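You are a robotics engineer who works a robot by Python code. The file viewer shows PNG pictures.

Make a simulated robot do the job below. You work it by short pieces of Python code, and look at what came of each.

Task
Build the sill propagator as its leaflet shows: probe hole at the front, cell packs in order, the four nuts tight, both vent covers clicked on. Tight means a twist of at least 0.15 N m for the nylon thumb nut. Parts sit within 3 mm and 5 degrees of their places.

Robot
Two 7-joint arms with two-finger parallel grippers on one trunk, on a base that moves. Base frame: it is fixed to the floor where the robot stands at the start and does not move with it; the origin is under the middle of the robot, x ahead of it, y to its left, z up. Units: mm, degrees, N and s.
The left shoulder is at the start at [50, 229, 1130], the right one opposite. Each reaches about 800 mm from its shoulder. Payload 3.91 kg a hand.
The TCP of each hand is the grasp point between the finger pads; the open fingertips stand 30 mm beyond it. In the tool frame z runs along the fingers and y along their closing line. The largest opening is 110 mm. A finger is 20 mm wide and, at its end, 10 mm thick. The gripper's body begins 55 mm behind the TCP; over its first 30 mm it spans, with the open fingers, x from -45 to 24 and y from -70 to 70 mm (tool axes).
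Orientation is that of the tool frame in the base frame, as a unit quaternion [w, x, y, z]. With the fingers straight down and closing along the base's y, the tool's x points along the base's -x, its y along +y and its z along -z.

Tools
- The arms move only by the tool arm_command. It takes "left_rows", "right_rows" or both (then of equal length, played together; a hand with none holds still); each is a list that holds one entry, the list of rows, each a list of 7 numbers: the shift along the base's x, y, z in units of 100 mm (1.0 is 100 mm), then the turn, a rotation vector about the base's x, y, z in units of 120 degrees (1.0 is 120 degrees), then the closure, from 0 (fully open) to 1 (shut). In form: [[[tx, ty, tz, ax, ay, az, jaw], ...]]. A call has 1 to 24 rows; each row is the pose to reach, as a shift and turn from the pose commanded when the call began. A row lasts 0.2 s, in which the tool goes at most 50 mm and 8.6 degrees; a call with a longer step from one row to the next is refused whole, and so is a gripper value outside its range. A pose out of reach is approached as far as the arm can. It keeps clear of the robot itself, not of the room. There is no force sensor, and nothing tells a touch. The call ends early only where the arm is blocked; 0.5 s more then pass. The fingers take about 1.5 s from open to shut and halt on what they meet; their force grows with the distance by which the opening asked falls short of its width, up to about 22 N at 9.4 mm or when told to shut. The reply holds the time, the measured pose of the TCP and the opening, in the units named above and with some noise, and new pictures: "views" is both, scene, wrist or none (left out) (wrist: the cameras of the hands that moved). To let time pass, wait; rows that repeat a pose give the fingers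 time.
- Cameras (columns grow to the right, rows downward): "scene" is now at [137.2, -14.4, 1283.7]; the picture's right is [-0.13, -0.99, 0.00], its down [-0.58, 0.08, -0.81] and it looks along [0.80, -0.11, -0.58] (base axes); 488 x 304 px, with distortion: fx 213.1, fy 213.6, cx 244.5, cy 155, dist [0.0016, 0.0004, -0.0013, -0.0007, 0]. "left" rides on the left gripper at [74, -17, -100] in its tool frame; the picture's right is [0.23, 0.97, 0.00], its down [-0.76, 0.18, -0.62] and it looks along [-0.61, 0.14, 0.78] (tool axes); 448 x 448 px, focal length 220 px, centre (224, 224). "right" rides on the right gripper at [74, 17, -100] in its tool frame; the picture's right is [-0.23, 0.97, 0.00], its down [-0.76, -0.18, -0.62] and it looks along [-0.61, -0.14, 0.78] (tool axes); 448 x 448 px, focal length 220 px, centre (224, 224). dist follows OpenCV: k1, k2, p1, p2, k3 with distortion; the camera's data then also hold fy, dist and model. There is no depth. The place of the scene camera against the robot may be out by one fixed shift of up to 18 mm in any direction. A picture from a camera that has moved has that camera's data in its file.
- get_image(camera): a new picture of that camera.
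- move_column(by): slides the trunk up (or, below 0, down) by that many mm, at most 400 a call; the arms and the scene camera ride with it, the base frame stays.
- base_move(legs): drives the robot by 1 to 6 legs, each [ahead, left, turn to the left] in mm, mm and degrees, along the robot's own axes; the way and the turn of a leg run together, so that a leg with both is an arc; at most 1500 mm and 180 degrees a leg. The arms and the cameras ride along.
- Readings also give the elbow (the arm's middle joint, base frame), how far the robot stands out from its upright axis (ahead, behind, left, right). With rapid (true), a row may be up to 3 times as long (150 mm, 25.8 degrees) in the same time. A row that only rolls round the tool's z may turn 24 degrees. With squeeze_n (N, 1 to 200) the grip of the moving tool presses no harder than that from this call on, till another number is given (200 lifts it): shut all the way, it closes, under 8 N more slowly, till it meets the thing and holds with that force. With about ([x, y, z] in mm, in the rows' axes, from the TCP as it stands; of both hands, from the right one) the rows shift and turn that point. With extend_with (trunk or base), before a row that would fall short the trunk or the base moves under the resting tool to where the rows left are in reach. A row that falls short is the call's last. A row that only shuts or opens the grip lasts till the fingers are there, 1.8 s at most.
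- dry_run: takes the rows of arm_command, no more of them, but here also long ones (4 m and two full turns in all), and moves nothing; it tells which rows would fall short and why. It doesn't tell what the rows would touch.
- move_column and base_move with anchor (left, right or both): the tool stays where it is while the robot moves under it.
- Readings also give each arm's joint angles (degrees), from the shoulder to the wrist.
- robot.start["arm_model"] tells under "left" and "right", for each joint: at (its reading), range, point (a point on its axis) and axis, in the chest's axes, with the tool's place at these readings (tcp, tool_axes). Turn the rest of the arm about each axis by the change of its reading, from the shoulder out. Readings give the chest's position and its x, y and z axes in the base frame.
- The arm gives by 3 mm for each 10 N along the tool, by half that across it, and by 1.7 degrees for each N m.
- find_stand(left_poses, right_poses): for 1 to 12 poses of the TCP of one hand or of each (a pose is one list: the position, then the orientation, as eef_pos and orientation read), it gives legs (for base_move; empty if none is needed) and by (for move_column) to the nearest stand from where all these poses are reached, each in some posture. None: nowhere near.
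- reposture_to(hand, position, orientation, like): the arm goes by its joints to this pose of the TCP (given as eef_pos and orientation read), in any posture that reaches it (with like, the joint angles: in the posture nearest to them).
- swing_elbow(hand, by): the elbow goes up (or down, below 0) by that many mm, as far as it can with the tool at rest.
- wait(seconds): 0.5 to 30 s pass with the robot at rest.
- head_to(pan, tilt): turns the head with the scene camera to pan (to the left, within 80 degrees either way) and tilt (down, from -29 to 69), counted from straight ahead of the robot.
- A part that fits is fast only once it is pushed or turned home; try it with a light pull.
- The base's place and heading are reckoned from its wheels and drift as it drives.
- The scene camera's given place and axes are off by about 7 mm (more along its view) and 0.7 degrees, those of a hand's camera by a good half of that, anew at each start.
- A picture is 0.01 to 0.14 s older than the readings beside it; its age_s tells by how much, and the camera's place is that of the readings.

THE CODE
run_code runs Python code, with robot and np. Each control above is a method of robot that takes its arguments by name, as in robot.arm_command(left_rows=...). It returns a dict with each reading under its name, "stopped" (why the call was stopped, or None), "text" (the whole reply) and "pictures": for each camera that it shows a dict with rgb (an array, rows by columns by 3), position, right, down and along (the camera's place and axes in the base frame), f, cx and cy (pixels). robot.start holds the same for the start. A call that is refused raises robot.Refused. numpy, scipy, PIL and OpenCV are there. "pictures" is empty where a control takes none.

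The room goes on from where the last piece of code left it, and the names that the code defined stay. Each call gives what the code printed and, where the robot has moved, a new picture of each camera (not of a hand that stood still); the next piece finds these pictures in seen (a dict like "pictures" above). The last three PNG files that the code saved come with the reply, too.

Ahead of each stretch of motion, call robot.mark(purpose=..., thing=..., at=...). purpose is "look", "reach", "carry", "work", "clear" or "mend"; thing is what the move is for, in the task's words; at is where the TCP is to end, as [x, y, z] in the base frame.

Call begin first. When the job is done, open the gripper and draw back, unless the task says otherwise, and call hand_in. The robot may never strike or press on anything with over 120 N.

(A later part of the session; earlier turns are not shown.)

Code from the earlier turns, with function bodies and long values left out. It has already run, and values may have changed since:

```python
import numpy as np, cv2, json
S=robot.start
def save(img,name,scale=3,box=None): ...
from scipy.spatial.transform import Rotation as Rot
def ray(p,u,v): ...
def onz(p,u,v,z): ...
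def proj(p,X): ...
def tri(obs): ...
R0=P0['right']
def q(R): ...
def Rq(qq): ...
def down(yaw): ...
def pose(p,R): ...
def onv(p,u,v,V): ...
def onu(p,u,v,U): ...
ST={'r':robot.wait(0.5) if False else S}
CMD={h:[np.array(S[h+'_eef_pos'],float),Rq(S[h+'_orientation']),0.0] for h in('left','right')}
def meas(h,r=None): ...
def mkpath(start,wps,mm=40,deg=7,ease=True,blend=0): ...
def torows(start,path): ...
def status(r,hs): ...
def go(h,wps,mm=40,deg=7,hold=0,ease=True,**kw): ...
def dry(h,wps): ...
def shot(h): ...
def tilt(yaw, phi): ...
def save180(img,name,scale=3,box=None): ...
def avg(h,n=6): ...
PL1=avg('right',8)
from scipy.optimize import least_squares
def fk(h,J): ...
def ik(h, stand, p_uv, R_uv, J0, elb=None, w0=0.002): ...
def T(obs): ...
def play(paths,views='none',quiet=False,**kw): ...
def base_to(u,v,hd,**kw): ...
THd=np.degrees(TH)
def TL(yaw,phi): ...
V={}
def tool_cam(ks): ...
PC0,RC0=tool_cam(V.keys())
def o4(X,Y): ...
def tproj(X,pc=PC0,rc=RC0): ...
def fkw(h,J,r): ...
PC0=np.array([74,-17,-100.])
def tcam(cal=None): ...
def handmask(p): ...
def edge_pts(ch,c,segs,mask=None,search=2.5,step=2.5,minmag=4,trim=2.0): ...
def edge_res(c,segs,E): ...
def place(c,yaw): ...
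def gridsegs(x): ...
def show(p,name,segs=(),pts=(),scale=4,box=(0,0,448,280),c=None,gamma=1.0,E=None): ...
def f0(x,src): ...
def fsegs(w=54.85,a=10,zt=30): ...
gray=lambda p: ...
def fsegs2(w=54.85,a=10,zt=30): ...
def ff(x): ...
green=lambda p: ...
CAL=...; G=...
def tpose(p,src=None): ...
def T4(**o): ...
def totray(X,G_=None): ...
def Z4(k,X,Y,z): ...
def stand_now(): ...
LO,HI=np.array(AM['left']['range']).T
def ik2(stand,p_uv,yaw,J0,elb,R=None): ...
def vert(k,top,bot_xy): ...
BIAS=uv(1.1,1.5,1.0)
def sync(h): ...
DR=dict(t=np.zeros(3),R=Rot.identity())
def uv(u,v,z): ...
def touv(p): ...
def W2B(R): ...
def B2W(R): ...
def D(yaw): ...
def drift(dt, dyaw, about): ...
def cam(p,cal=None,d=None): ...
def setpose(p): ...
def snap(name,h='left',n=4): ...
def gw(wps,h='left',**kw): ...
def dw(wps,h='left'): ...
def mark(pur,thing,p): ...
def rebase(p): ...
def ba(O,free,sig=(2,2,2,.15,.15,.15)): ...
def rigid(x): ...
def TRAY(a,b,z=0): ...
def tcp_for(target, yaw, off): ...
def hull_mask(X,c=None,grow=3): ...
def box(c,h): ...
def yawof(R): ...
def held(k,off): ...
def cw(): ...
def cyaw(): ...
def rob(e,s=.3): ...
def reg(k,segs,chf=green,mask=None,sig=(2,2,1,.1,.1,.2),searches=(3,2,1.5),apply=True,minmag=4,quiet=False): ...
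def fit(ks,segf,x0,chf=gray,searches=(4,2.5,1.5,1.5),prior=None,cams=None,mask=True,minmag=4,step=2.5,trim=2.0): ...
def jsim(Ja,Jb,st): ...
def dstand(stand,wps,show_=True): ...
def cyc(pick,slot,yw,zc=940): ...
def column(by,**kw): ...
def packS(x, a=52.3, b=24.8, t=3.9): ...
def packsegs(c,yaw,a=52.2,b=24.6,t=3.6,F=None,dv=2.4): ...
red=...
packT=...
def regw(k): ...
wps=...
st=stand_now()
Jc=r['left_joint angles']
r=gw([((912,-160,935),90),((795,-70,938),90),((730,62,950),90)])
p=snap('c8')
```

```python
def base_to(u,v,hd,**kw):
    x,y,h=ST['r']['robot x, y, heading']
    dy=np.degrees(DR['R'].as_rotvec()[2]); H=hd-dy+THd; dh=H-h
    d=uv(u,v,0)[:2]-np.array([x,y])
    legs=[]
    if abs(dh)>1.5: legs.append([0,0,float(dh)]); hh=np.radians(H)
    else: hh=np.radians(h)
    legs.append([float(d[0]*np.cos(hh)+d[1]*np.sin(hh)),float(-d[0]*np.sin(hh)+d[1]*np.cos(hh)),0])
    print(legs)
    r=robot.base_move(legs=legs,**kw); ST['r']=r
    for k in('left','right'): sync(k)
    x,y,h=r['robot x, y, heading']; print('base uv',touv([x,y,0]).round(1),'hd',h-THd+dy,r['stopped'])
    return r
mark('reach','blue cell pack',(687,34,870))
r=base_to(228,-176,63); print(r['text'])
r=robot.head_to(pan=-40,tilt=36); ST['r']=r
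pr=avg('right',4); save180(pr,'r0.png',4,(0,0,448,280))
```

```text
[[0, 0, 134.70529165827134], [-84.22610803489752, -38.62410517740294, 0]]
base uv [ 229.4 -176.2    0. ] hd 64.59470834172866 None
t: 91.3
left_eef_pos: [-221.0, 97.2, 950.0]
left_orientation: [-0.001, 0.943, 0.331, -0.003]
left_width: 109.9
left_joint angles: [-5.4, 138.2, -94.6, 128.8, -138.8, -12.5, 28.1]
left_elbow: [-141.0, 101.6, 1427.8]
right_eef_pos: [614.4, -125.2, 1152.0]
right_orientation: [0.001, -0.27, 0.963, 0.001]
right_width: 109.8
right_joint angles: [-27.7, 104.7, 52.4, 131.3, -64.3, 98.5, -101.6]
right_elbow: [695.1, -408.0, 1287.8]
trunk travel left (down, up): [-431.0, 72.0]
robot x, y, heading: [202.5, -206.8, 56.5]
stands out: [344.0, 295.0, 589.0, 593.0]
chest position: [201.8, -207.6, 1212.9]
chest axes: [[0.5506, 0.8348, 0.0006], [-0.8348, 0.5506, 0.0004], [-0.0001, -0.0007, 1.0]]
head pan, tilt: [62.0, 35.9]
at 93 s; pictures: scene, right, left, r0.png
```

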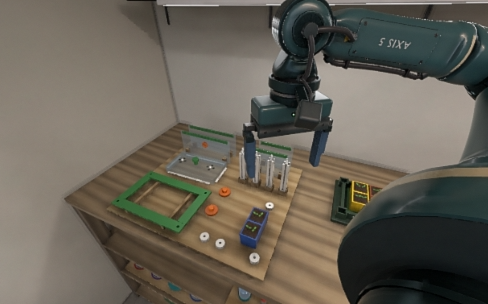

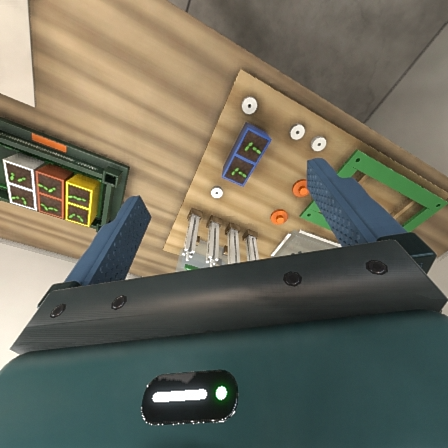

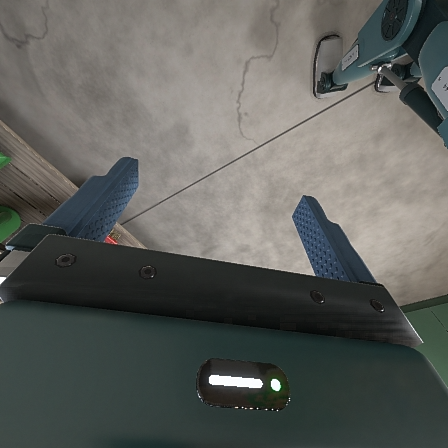

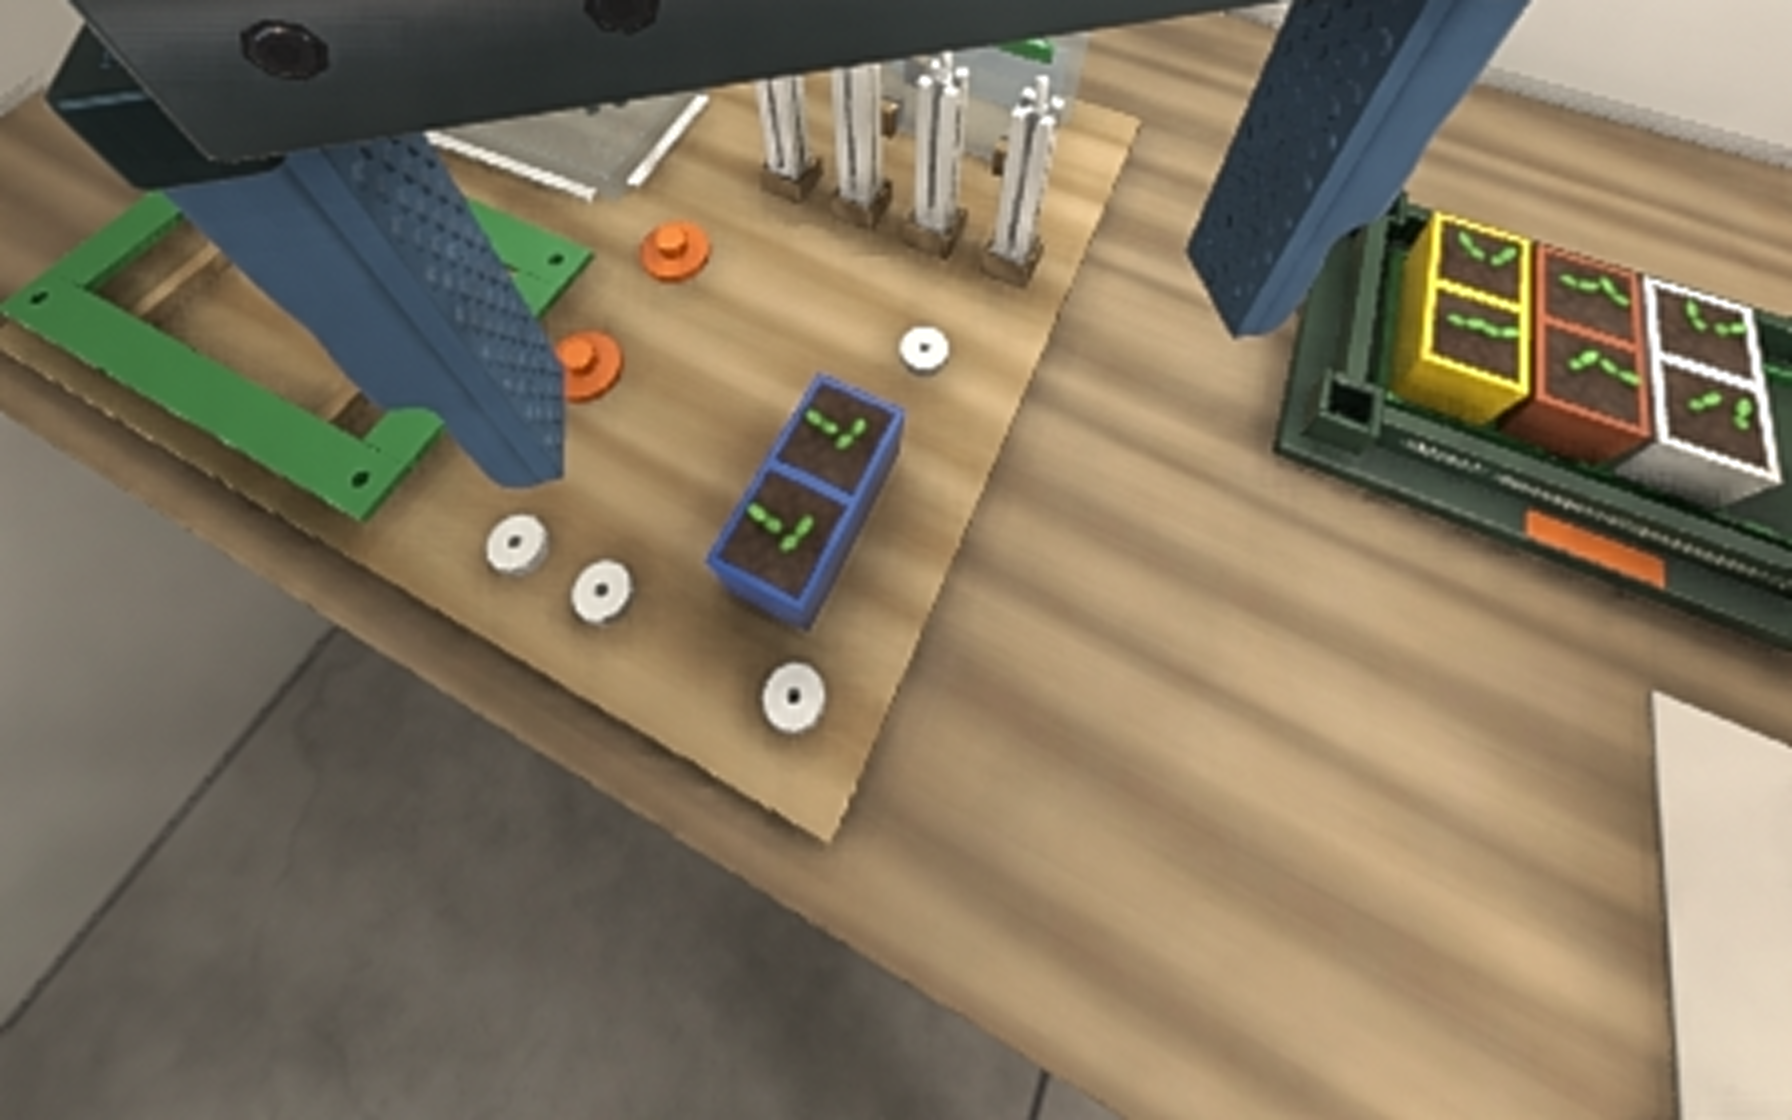

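```python
for p in V.values(): p['h']='left'
Rs=[]
for pic,Rr in((pr,meas('right')[1]),(R0,Rq(S['right_orientation'])),(PL1,Rq([0.284,0.048,0.957,-0.022]))):
    Rs.append(Rr.inv()*Rot.from_matrix(np.array([pic['right'],pic['down'],pic['along']]).T)); print(Rs[-1].as_matrix().T.round(4).tolist())
M=RC0.as_matrix().copy(); M[1,:]*=-1; M[:,0]*=-1; print(M.T.round(4).tolist())
HC={'left':dict(P=PC0,R=RC0,cal=CAL),'right':dict(P=np.array([74,17,-100.]),R=Rot.from_matrix(M),cal=np.zeros(6))}
H='right'
def mkcam(h,P,R,cal=None):
    hc=HC[h]; cal=hc['cal'] if cal is None else cal
    M=(R*Rot.from_rotvec(np.radians(cal[3:]))*hc['R']).as_matrix()
    return dict(position=P+R.apply(hc['P']+cal[:3]),right=M[:,0],down=M[:,1],along=M[:,2],f=220.3,cx=224.,cy=224.)
def cam(p,cal=None,d=None):
    P,R=p['P'],p['Rw']
    if d is not None: P=P+d[:3]; R=Rot.from_rotvec(np.radians(d[3:]))*R
    return mkcam(p['h'],P,R,cal)
def tcam(cal=None,h=None): return mkcam(h or H,np.zeros(3),Rot.identity(),cal)
BODY={'left':[[0,222],[50,228],[448,285],[448,448],[0,448]],'right':[[448,222],[398,228],[0,285],[0,448],[448,448]]}
def bodymask(h):
    m=np.zeros((448,448),np.uint8); cv2.fillPoly(m,[np.array(BODY[h])],1); return m
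def handmask(p):
    m=bodymask(p['h']); w=p['w']/2; tc=tcam(h=p['h'])
    for s in(1,-1):
        X=np.array([[x,s*(w+y),z] for x,y,z in[(11,0,31),(-11,0,31),(11,10,31),(-11,10,31),(11,14,10),(-11,14,10),(13,0,-45),(-13,0,-45),(13,26,-45),(-13,26,-45),(13,19,3),(-13,19,3)]])
        cv2.fillConvexPoly(m,cv2.convexHull(proj(tc,X).astype(np.int32)),1)
    return cv2.dilate(m,np.ones((5,5),np.uint8))>0
mb=cv2.dilate(bodymask('right'),np.ones((5,5),np.uint8))>0
BI={'left':BIAS,'right':np.zeros(3)}
def setpose(p):
    hc=HC[p['h']]
    Rk=Rot.from_matrix(np.array([p['right'],p['down'],p['along']]).T)*hc['R'].inv(); Pk=p['position']-Rk.apply(hc['P'])
    p['Pk']=touv(Pk); p['P']=touv(0.5*Pk+0.5*(p['tcp']+BI[p['h']])); p['Rw']=B2W(Rk)
def snap(name,h=None,n=4):
    h=h or H
    p=avg(h,n); pp,RR=meas(h); p['tcp']=pp; p['R']=RR; p['w']=ST['r'][h+'_width']; p['cmd']=list(CMD[h]); p['J']=ST['r'][h+'_joint angles']; p['h']=h; V[name]=p
    setpose(p); p['cw']=touv(CMD[h][0])
    print(name,'pose',p['P'].round(1),'minus cmd',(p['P']-p['cw']).round(1),'cam-read',(p['Pk']-touv(pp)).round(1),'rot',np.degrees((p['Rw']*B2W(CMD[h][1]).inv()).as_rotvec()).round(2))
    return p
def gw(wps,h=None,**kw):
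    return go(h or H,[(uv(*w[0]),D(w[1]) if np.isscalar(w[1]) else W2B(w[1]),w[2] if len(w)>2 else None) for w in wps],**kw)
def dw(wps,h=None):
    x=dry(h or H,[(uv(*w[0]),D(w[1]) if np.isscalar(w[1]) else W2B(w[1])) for w in wps]); return 'every row' in x['text']
def cw(): return touv(CMD[H][0])
def cyaw(): return yawof(B2W(CMD[H][1]))
p=snap('r1',n=8)
FR=np.mean([p['rgb'],R0['rgb'],PL1['rgb'],p['rgb']],0)
cal=np.zeros(6); fx=[54.9,9.6,30]
for sr in(5,3,2,1.5):
    EF=edge_pts(FR.mean(2),tcam(cal),fsegs2(*fx),None,search=sr,step=1.5,minmag=2)
    s=least_squares(lambda x:np.r_[rob(edge_res(tcam(x[:6]),fsegs2(*x[6:9]),EF),max(.3,sr/4)),x[:3]/3*.3,x[3:6]/.4*.3,(x[6:9]-[54.9,9.6,30])/np.array([.2,.2,.3])*.3],np.r_[cal,fx]); cal=s.x[:6]; fx=s.x[6:]
    print(s.x.round(2),np.bincount(EF[:,0].astype(int)),np.median(np.abs(s.fun)).round(3))
HC['right']['cal']=cal
show(dict(rgb=FR.astype(np.uint8)),'r0.png',fsegs2(*fx),c=tcam(),scale=5,box=(58,145,408,285),E=EF)
```

```text
[[-0.2288, 0.9735, 0.0024], [-0.7619, -0.1775, -0.6229], [-0.606, -0.1444, 0.7823]]
[[-0.2245, 0.9745, -0.0006], [-0.7623, -0.176, -0.6229], [-0.6071, -0.1394, 0.7823]]
[[-0.2281, 0.9736, -0.0004], [-0.7607, -0.1785, -0.6241], [-0.6077, -0.1421, 0.7814]]
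[[-0.2261, 0.9741, -0.0008], [-0.7614, -0.1772, -0.6235], [-0.6075, -0.1404, 0.7818]]
r1 pose [ 625.7  -36.5 1151.5] minus cmd [ 0.   0.9 -0.5] cam-read [ 0.1  1.4 -0.6] rot [-0.18 -0.04 -0.16]
[-0.84  4.58  3.13  1.09 -0.6   0.66 54.97  9.36 29.97] [24 16 32 25 14 54] 0.201
[-0.45  5.92  3.88  1.44 -1.    1.06 54.97  9.39 29.96] [24 16 33 25 14 56] 0.132
[-0.44  5.97  4.    1.43 -1.08  1.13 54.96  9.41 29.96] [23 16 17 26 14 56] 0.088
[-0.84  3.77  3.03  0.88 -0.62  0.52 54.95  9.47 29.97] [22 16 15 26 14 56] 0.071
at 93 s; pictures: r0.png
```

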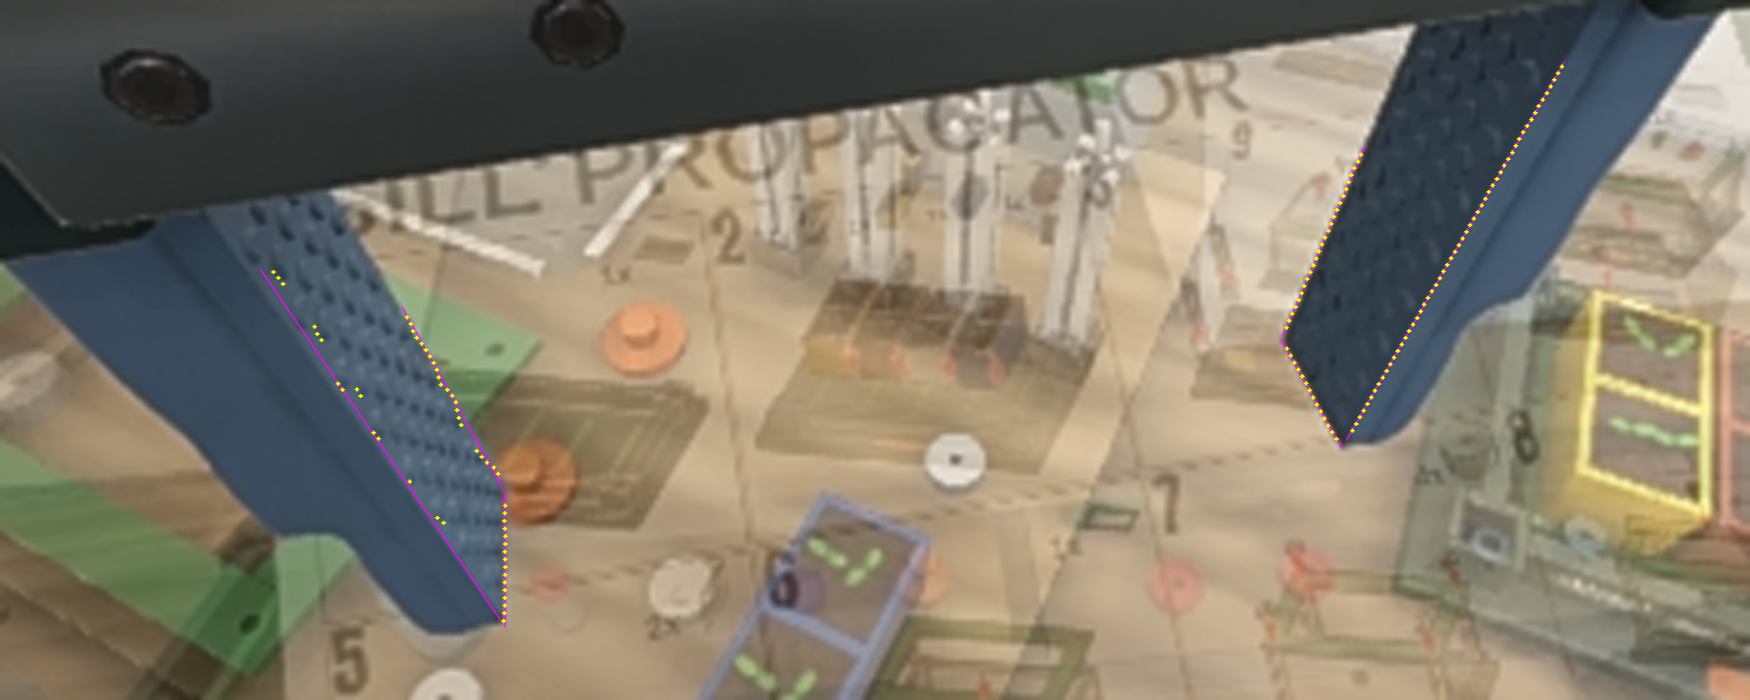

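```python
# body edge as seen by the calibrated left camera
FL_=np.mean([V[k]['rgb'] for k in('t1','t2','t3','y1','p1')],0)
bseg=lambda x:[(np.array([x,-50,-55.]),np.array([x,50,-55.]),np.array([x+3,0,-55.]))]
xb_=24.
for sr in(8,4,2):
    E=edge_pts(FL_.mean(2),tcam(h='left'),[(*bseg(xb_)[0],)],None,search=sr,minmag=8)
    s=least_squares(lambda x:rob(edge_res(tcam(h='left'),bseg(x[0]),E),1),[xb_]); xb_=s.x[0]; print(xb_,len(E),s.fun[[0,len(E)//2,-1]].round(2))
imgs=[V['r1']['rgb'],R0['rgb'],PL1['rgb']]
cal=HC['right']['cal'].copy()
def allsegs(fx):
    S_=fsegs2(*fx); S_[2]=(S_[2][0],S_[2][1],None); return S_+bseg(xb_)
for sr in(2.5,1.5,1.2):
    Es=[edge_pts(im.astype(float).mean(2),tcam(cal),allsegs(fx),None,search=sr,step=1.5,minmag=3) for im in imgs]; EF=np.concatenate(Es)
    s=least_squares(lambda x:np.r_[rob(edge_res(tcam(x[:6]),allsegs(x[6:9]),EF),.25)*.5,x[:3]/3*.3,x[3:6]/.4*.3,(x[6:9]-[54.9,9.6,30])/np.array([.1,.1,.1])*.3],np.r_[cal,fx]); cal=s.x[:6]; fx=s.x[6:]
    res=edge_res(tcam(cal),allsegs(fx),EF)
    print(s.x.round(2),np.bincount(EF[:,0].astype(int)),[np.median(res[EF[:,0]==i]).round(2) for i in range(7) if (EF[:,0]==i).any()])
HC['right']['cal']=cal
KN=[((514,542),(610.2,160.1,820)),((601,590),(610.1,108.2,820)),((794,696),(609.1,4.9,820)),((924,348),(795.3,23.2,820)),((556,259),(750.9,242.5,829)),((670,238),(794.7,191.9,827.5)),((1526,533),(831.1,-288.2,817.2)),((1664,588),(831.8,-347.7,817.2)),((1652,690),(784.9,-348.4,801.6)),
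 ((1436,212),TRAY(52.6,103.4,863)),((1421,355),TRAY(-51.7,103.4,863)),((1779,484),TRAY(-52.7,-51,863)),((1747,305),TRAY(51.7,-51,863)),((707,561),(634.4,59,855)),((905,410),(738.8,9.6,855))]
def pnp(k,KN,sig=(30,30,3,.5,.5,3)):
    X=np.array([x for _,x in KN],float); b=np.array([o4(*a) for a,_ in KN])
    s=least_squares(lambda d:np.r_[(proj(cam(V[k],d=d),X)-b).ravel(),d/np.array(sig)*.6],np.zeros(6),loss='soft_l1',f_scale=1); print('pnp',s.x.round(2),'res',np.abs(s.fun[:-6]).reshape(-1,2).max(1).round(1)); return s.x
d=pnp('r1',KN)
```

```text
23.954029511818952 124 [-1.96 -0.03 -1.36]
23.952037901007838 123 [ 0.09 -0.09 -1.37]
23.936557857634053 115 [ 0.05  0.05 -1.22]
[-1.58  1.1   2.09  0.12 -0.07 -0.11 54.87  9.56 30.04] [ 64  42 143  75  42 121 543] [np.float64(0.08), np.float64(-0.13), np.float64(0.04), np.float64(0.07), np.float64(-0.14), np.float64(0.0), np.float64(0.01)]
[-1.6   1.03  2.08  0.1  -0.05 -0.12 54.86  9.56 30.04] [ 58  35 146  75  45 118 632] [np.float64(0.08), np.float64(-0.11), np.float64(0.03), np.float64(0.07), np.float64(-0.14), np.float64(0.0), np.float64(0.01)]
[-1.61  1.01  2.08  0.1  -0.05 -0.13 54.86  9.56 30.05] [ 54  33 149  75  45 117 629] [np.float64(0.09), np.float64(-0.12), np.float64(0.04), np.float64(0.07), np.float64(-0.14), np.float64(-0.0), np.float64(0.01)]
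pnp [-1.34 -1.67  1.62 -0.26 -0.06 -0.9 ] res [0.4 0.4 1.  0.6 0.6 0.6 0.8 1.3 0.5 0.1 0.5 0.4 1.  0.6 0.5]
at 93 s; pictures: none, as the robot has not moved
```

```python
def applyd(k,d):
    p=V[k]; drift([d[0],d[1],0],d[5],p['P']); p['P']=p['P']+d[:3]; p['Rw']=Rot.from_rotvec(np.radians(d[3:]))*p['Rw']
applyd('r1',d)
def stand_now():
    r=ST['r']; x,y,h=r['robot x, y, heading']; c=touv([x,y,0]); return (c[0],c[1],h-THd+np.degrees(DR['R'].as_rotvec()[2]),r['chest position'][2])
def ik2(stand,p_uv,yaw,J0,elb,R=None):
    R=R or down(yaw)
    Rb=Rot.from_euler('z',stand[2],degrees=True).as_matrix(); c=np.array([stand[0],stand[1],stand[3]])
    pt=Rb.T@(np.array(p_uv)-c); Rt=Rb.T@R.as_matrix()
    def f(J):
        p,R,pts=fk(H,J)
        return [*(p-pt),*(200*Rot.from_matrix(R@Rt.T).as_rotvec()),*(0.001*(J-np.array(J0))),0.02*(pts[3][2]+c[2]-elb)]
    lo=LO.copy();hi=HI.copy();lo[6]=-400;hi[6]=400
    s=least_squares(f,np.clip(J0,lo+.1,hi-.1),bounds=(lo+0.05,hi-0.05),max_nfev=60)
    p,R,pts=fk(H,s.x)
    return s.x,np.linalg.norm(s.fun[:6]),(Rb@pts.T).T+c
def jsim(Ja,Jb,st):
    Rb=Rot.from_euler('z',st[2],degrees=True).as_matrix(); c=np.array([st[0],st[1],st[3]])
    for f in np.linspace(0,1,7):
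        p,R,pts=fk(H,np.array(Ja)*(1-f)+np.array(Jb)*f); print('   tcp',(Rb@p+c).round(),'tilt',np.degrees(np.arccos(np.clip(-R[2,2],-1,1))).round(),'wrist',(Rb@pts[5]+c).round(),'elbow',(Rb@pts[3]+c).round())
st=stand_now(); print(st); Jc=ST['r']['right_joint angles']
for name,pp,yw in[('blueUp',(687,34,960),-90),('blue',(687,34,870),-90),('slot4',(929,-395,877),-90),('post1',(883,158,935),-90),('BR',(1004,-439,945),-90),('FR',(856,-441,945),-90),('FRup',(856,-441,1040),-90),('FL',(853,-194,945),-90),('nut',(610,160,845),-90),('nut3',(609,5,845),-90)]:
    J,e,pts=ik2(st,pp,yw,[90,80,-100,100,-90,70,-30],1215); print(name,J.round(),round(e,1),pts[3].round())
Jb,e,pts=ik2(st,(687,34,960),-90,[90,80,-100,100,-90,70,-30],1225); print(Jc,Jb.round()); jsim(Jc,Jb,st)
```

```text
(np.float64(225.8481047343982), np.float64(-172.1416229042804), np.float64(63.697281009603294), 1212.9)
blueUp [  94.   71. -107.  116.  -95.   78.   19.] 0.0 [ 763. -249. 1215.]
blue [  95.   64. -126.  110.  -99.   60.   22.] 0.0 [ 763. -212. 1215.]
slot4 [  83.  112. -118.   69.  -74.   59.  -74.] 0.0 [ 673. -449. 1215.]
post1 [  93.   39. -125.   41.  -62.   71.  -29.] 0.0 [ 728.  -83. 1215.]
BR [  72.   99. -109.   34.  -57.   72.  -96.] 0.0 [ 718. -391. 1215.]
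FR [  88.  134. -104.   89.  -88.   74.  -71.] 0.0 [ 576. -514. 1215.]
FRup [ 90. 136. -87.  91. -90.  93. -71.] 0.0 [ 566. -518. 1215.]
FL [  86.  108. -101.  104.  -92.   75.  -31.] 0.0 [ 688. -432. 1215.]
nut [  93.   33. -129.   91.  -88.   53.   30.] 0.0 [ 713.  -58. 1215.]
nut3 [  95.   58. -135.  122. -112.   55.   43.] 0.0 [ 760. -182. 1215.]
[-27.7, 104.7, 52.4, 131.3, -64.3, 98.5, -101.6] [  99.   70. -113.  116.  -93.   76.   19.]
   tcp [ 626.  -39. 1154.] tilt 0.0 wrist [ 626.  -39. 1344.] elbow [ 743. -311. 1290.]
   tcp [ 662.  -43. 1127.] tilt 4.0 wrist [ 673.  -53. 1317.] elbow [ 737. -342. 1267.]
   tcp [ 681.  -39. 1090.] tilt 9.0 wrist [ 705.  -57. 1278.] elbow [ 737. -352. 1234.]
   tcp [ 681.  -20. 1049.] tilt 13.0 wrist [ 717.  -43. 1234.] elbow [ 743. -341. 1204.]
   tcp [ 672.    5. 1011.] tilt 13.0 wrist [ 710.  -15. 1196.] elbow [ 751. -313. 1189.]
   tcp [667.  26. 980.] tilt 9.0 wrist [ 695.   15. 1168.] elbow [ 760. -277. 1195.]
   tcp [687.  34. 960.] tilt 0.0 wrist [ 687.   34. 1150.] elbow [ 763. -247. 1225.]
at 93 s; pictures: none, as the robot has not moved
```

```python
tp=(687,34,945)
Jb,e,pts=ik2(st,tp,-90,[90,80,-100,100,-90,70,-30],1215)
mark('reach','blue cell pack',(687,34,870))
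r=robot.reposture_to(hand='right',position=[float(a) for a in uv(*tp)],orientation=q(D(-90)),like=[float(a) for a in Jb]); ST['r']=r
CMD['right'][0]=uv(*tp);CMD['right'][1]=D(-90); status(r,['right'])
r=gw([((687,34,900),-90)],mm=15)
p=snap('b1')
blue=lambda p:p['rgb'][...,2].astype(float)-p['rgb'][...,0]*0.7
x,E=fit(['b1'],lambda x:packsegs(x[:3],x[3]),[687,34,854.7,0],prior=[5,5,1,3],chf=blue,searches=(6,4,2.5,1.5))
show(p,'r0.png',packsegs(x[:3],x[3]))
```

```text
right t 98.5 uv [686.4  33.3 945.3] err [-0.6 -0.7  0.3] rot err [-0.25 -0.07 -0.02] w 109.8 J [91.0, 71.0, -106.4, 115.3, -96.3, 76.1, 19.0] elbow [ 762. -246. 1210.] 
right t 99.8 uv [685.7  33.6 899.4] err [-1.3 -0.4 -0.6] rot err [-0.17 -0.15 -0.02] w 109.8 J [85.3, 68.8, -108.2, 112.4, -100.6, 70.0, 19.6] elbow [ 763. -236. 1198.] 
b1 pose [686.4  33.  899.6] minus cmd [-0.6 -1.  -0.4] cam-read [ 1.5 -1.2  0.5] rot [-0.06 -0.01 -0.19]
fit [684.24  33.77 852.9   -0.16] n 338 med 0.137
at 100 s; pictures: scene, right, r0.png
```

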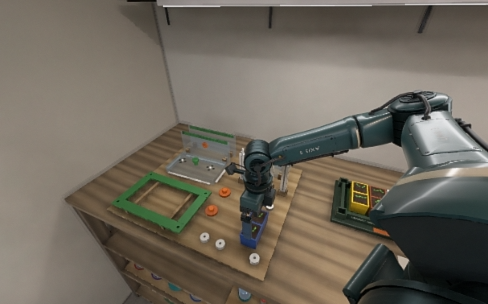

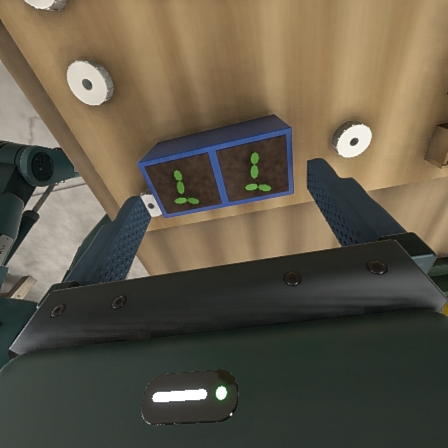

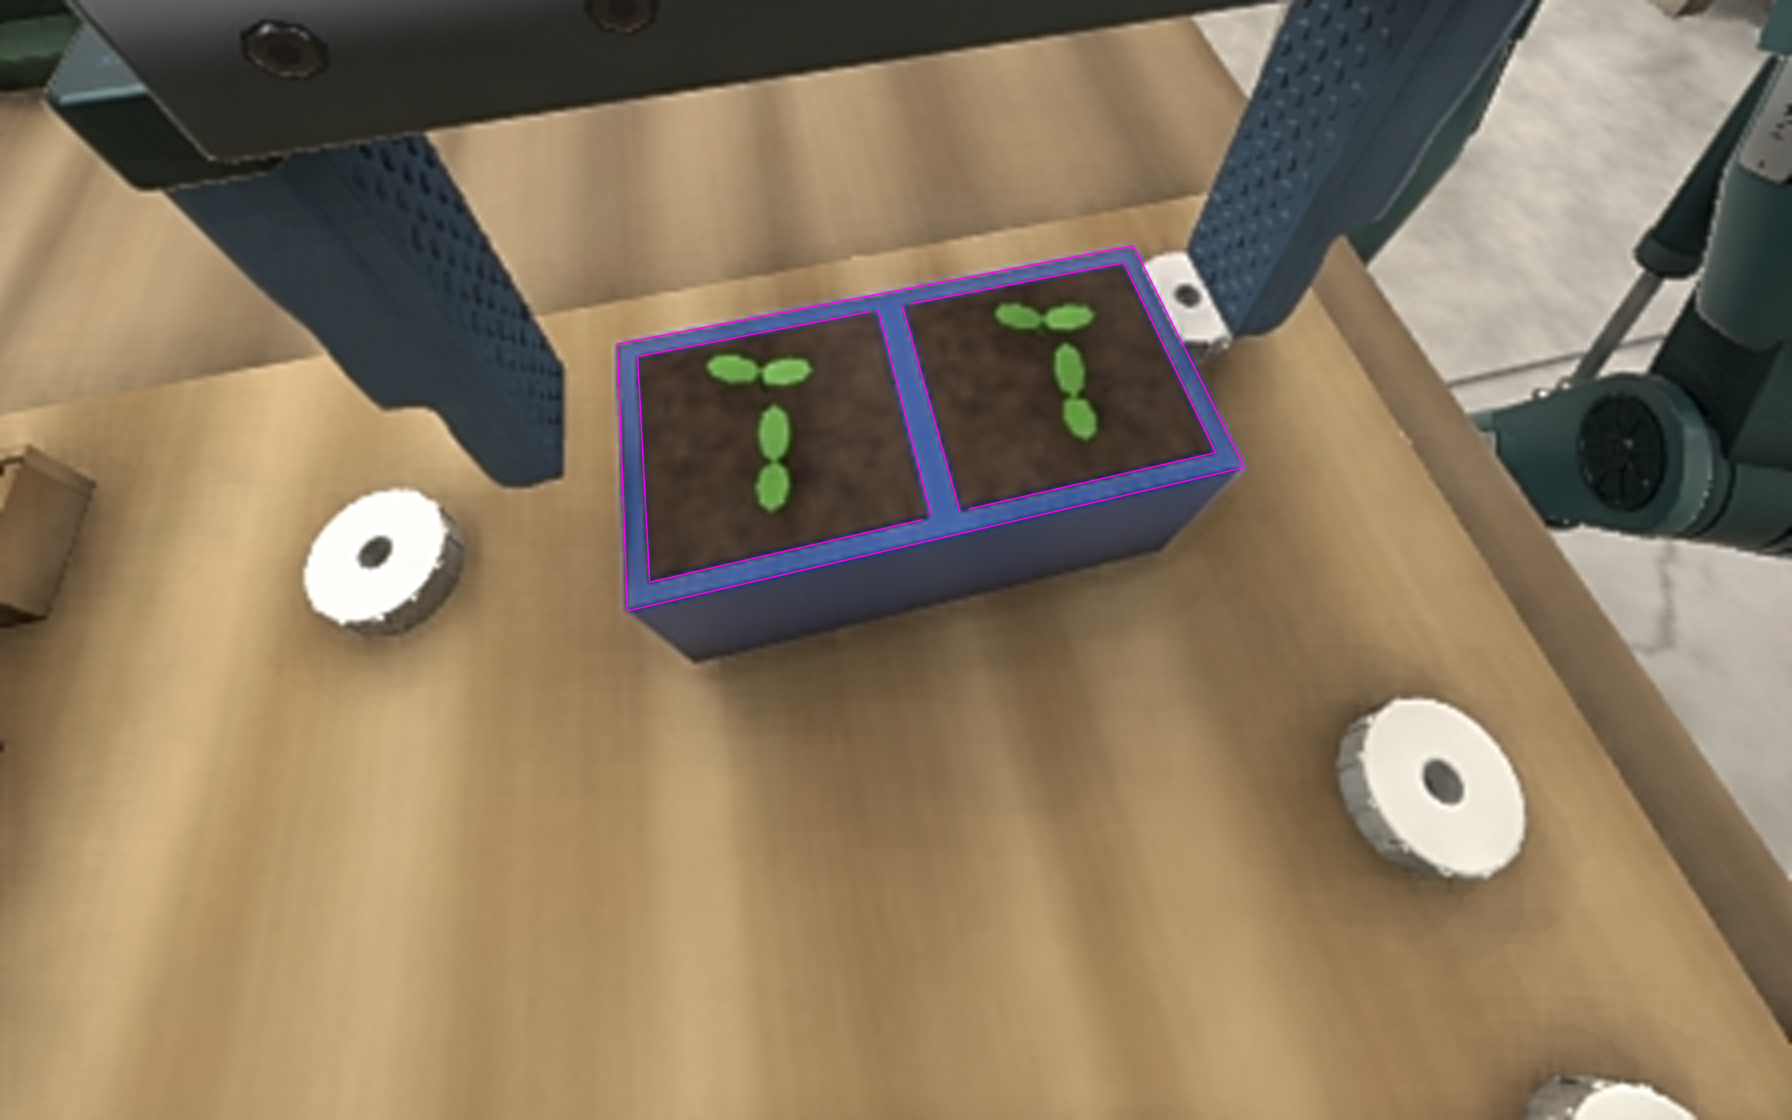

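```python
c0=cw()+np.r_[x[:2]-V['b1']['P'][:2],0]
r=gw([([c0[0],c0[1],892],-90.1),([c0[0],c0[1],869],-90.1)],mm=10)
r=gw([(cw(),cyaw(),1.0)],ease=False)
p=snap('b2')
xh,E=fit(['b2'],packT,[0,0,15.5,0,0,0],cams={'b2':tcam()},mask=mb,prior=[3,3,3,.3,.3,3],chf=blue)
off=np.array([xh[0],xh[1],xh[2]+46]); yw=G[3]-90
tg=tcp_for(TRAY(0,-1.5*52.4,832),yw,off)
c0=cw()
wps=[((c0[0],c0[1],905),-90),((735,-40,935),-90),((830,-170,948),-90),((918,-310,950),yw),((tg[0],tg[1]+4,945),yw),((tg[0],tg[1],925),yw)]
if 101<r['right_width']<105 and dw(wps+[(tg,yw)]):
  mark('carry','blue cell pack',tg-[0,0,15])
  r=gw(wps,mm=35)
  if not r['bad']:
    r=gw([(tg,yw)],mm=12)
    p=snap('b3'); pm=hull_mask(box([xh[0],0,xh[2]+23],[25,52.5,24]))
    show(p,'r0.png',gridsegs(G)+packsegs(TRAY(-0.5,-26.5,862.7),G[3]-.15))
```

```text
right t 101.1 uv [686.1  34.3 869. ] err [ 1.3 -0.4 -0. ] rot err [-0.16  0.01  0.08] w 109.8 J [81.5, 66.7, -109.3, 109.8, -103.1, 66.0, 20.4] elbow [ 761. -229. 1186.] 
right t 102.1 uv [685.6  34.2 869. ] err [ 0.8 -0.6 -0. ] rot err [-0.17 -0.15  0.08] w 103.4 J [81.4, 66.8, -109.2, 109.9, -103.2, 66.1, 20.5] elbow [ 761. -229. 1186.] 
b2 pose [685.4  34.1 869.5] minus cmd [ 0.6 -0.7  0.5] cam-read [-0.5 -0.2  1. ] rot [-0.12  0.07 -0.09]
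fit [ 0.46 -0.42 16.33  0.16  0.17  0.07] n 391 med 0.131
every row is in reach
right t 106.2 uv [ 929.7 -395.8  922.7] err [ 0.  -0.2 -2.3] rot err [-0.07  0.25 -0.36] w 103.4 J [94.5, 118.2, -109.4, 72.6, -87.4, 74.9, -72.2] elbow [ 647. -470. 1193.] 
right t 107.4 uv [ 929.  -396.4  893.4] err [-0.7 -0.7 -0.9] rot err [-0.07  0.25 -0.44] w 103.4 J [96.1, 116.5, -116.2, 70.4, -85.5, 69.8, -72.9] elbow [ 655. -461. 1186.] 
b3 pose [ 929.2 -396.1  893.4] minus cmd [-0.5 -0.5 -1. ] cam-read [ 0.5  0.6 -0. ] rot [-0.06  0.25 -0.41]
at 107 s; pictures: scene, right, r0.png
```

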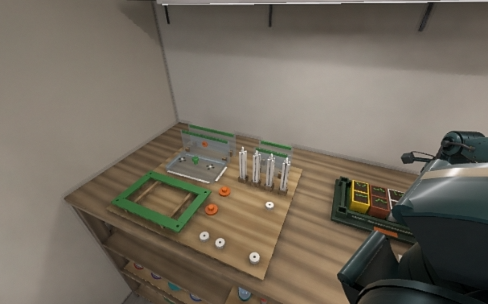

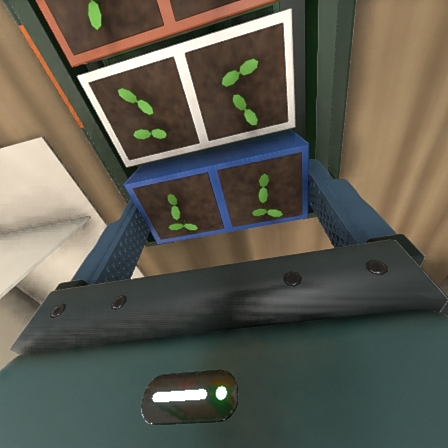

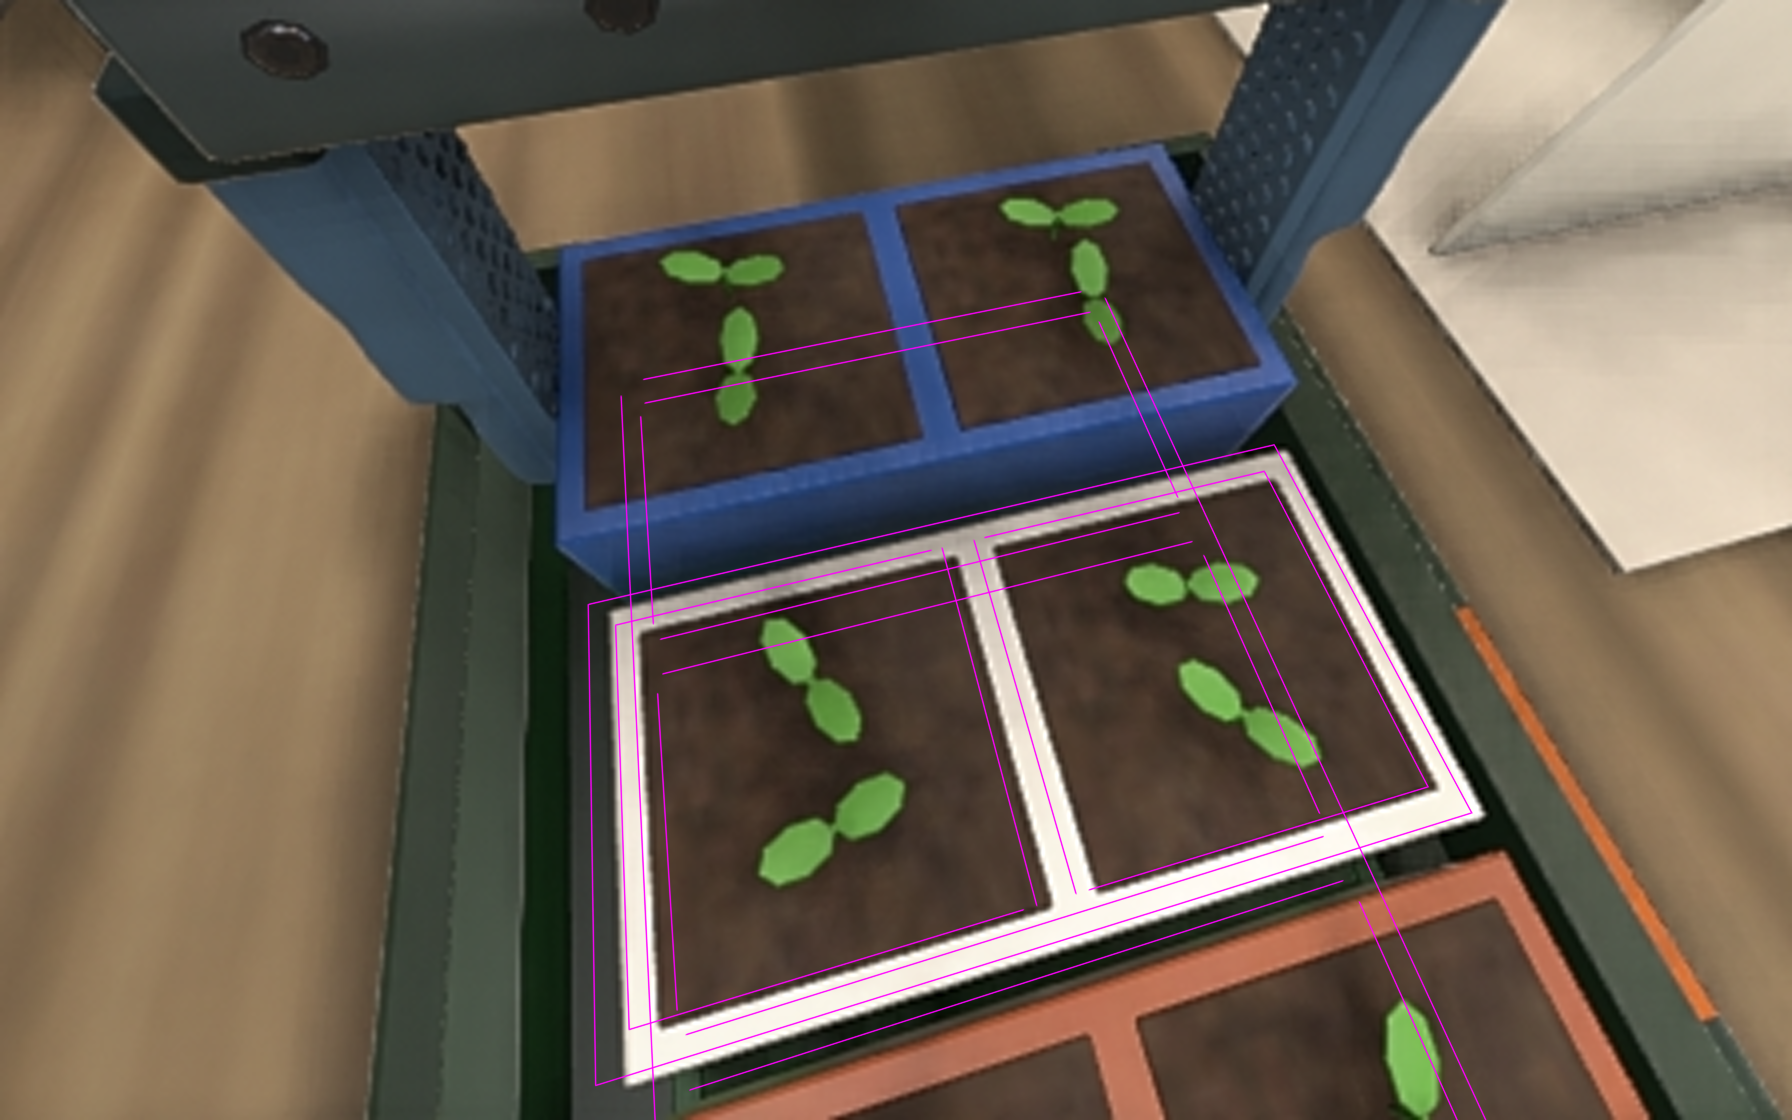

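```python
def sillsegs(x,which='all'):
    a,b,w,z=x[:4]; S_=[]
    for s_ in(1,-1):
        for e in(1,-1):
            S_.append((TRAY(s_*a+e*w,-105,z),TRAY(s_*a+e*w,105,z),TRAY(s_*a,0,z)))
            S_.append((TRAY(-56,s_*b+e*w,z),TRAY(56,s_*b+e*w,z),TRAY(0,s_*b,z)))
    return S_
SL,E=fit(['t1','t2','t3'],sillsegs,[74,123.5,6,838],chf=green,searches=(3,2,1.5,1.2))
def labsegs(x):
    a0,a1,b,z,bc=x
    return [(TRAY(a0,bc-b,z),TRAY(a0,bc+b,z),TRAY(a0+3,0,z)),(TRAY(a1,bc-b,z),TRAY(a1,bc+b,z),TRAY(a1-3,0,z)),(TRAY(a0,bc+b,z),TRAY(a1,bc+b,z),TRAY(a0,0,z)),(TRAY(a0,bc-b,z),TRAY(a1,bc-b,z),TRAY(a0,0,z))]
LB,E=fit(['t1','w3','w4'],labsegs,[-97,-81,29.8,817.2,0],chf=lambda p:p['rgb'][...,0].astype(float),prior=[5,5,5,1,1])
def socksegs(x,corners=((1,1),(1,-1),(-1,1),(-1,-1))):
    a,b,ho,hi,z=x; S_=[]
    for sa,sb in corners:
        F=place(TRAY(sa*a,sb*b,z),G[3])
        for s_ in(1,-1):
            S_.append((F(s_*ho,-ho,0),F(s_*ho,ho,0),F(0,0,0))); S_.append((F(-ho,s_*ho,0),F(ho,s_*ho,0),F(0,0,0)))
            S_.append((F(s_*hi,-hi,0),F(s_*hi,hi,0),F(s_*ho,0,0))); S_.append((F(-hi,s_*hi,0),F(hi,s_*hi,0),F(0,s_*ho,0)))
    return S_
SK,E=fit(['t1','t2','t3'],socksegs,[74,123.5,14,10.5,840.3],chf=green,searches=(2,1.5,1.2),step=1.5)
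show(V['t3'],'r1.png',sillsegs(SL)+socksegs(SK),gamma=.7)
# packs in the left camera's last tray view
p=V['c7']; mP=hull_mask(box(TRAY(0,26,840),[53,78,24]),cam(p))
reg('c7',gridsegs(G)+sillsegs(SL),mask=mP,searches=(3,2,1.5))
PK={}
for n,b,ch in(('yellow',78.6,gray),('terra',26.2,red),('white',-26.2,gray)):
    xx,E=fit(['c7'],lambda x:packsegs(x[:3],x[3]),[*TRAY(0,b,862.8),0.7],prior=[5,5,.3,3],chf=ch); PK[n]=xx; print(n,totray(xx[:3]))
reg('b3',packsegs(PK['white'][:3],PK['white'][3]),chf=gray,mask=pm,searches=(6,4,2,1.5),sig=(3,3,2,.15,.15,.4))
print('blue bottom',totray(held('b3',rigid(xh)(0,0,46))),yawof(V['b3']['Rw']))
reg('b3',sillsegs(SL),mask=pm|hull_mask(box(TRAY(0,26,840),[53,78,24]),cam(V['b3'])),apply=False)
show(V['b3'],'r0.png',sillsegs(SL)+labsegs(LB)+packsegs(PK['white'][:3],PK['white'][3])+packsegs(PK['terra'][:3],PK['terra'][3]))
```

```text
fit [ 74.13 123.59   4.68 840.01] n 1159 med 0.125
fit [-96.9  -83.03  29.6  818.88   0.15] n 244 med 0.145
fit [ 73.38 122.64  13.38  10.65 840.27] n 593 med 0.232
reg c7 [ 0.09  0.82  0.39 -0.08 -0.06 -0.06] n 450 med 0.15 -> pose [ 927.1 -292.3  929. ] minus cmd [-0.2  0.9  0.1]
fit [ 927.79 -237.38  862.16    0.75] n 240 med 0.101
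yellow [  0.6  79.2 862.2]
fit [ 927.15 -290.3   861.88    0.71] n 303 med 0.08
terra [ -0.8  26.3 861.9]
fit [ 927.86 -343.23  861.91    0.68] n 410 med 0.122
white [ -0.7 -26.6 861.9]
reg b3 [ 2.32 -0.88  1.27 -0.02  0.04 -0.03] n 388 med 0.19 -> pose [ 931.5 -397.   894.6] minus cmd [ 1.8 -1.3  0.3]
blue bottom [  1.4 -79.9 832.3] -89.70093691299975
reg b3 [ 0.1   0.   -0.12  0.12 -0.06  0.14] n 196 med 0.27 -> pose [ 931.6 -397.   894.5] minus cmd [ 1.9 -1.3  0.2]
at 107 s; pictures: r1.png, r0.png
```

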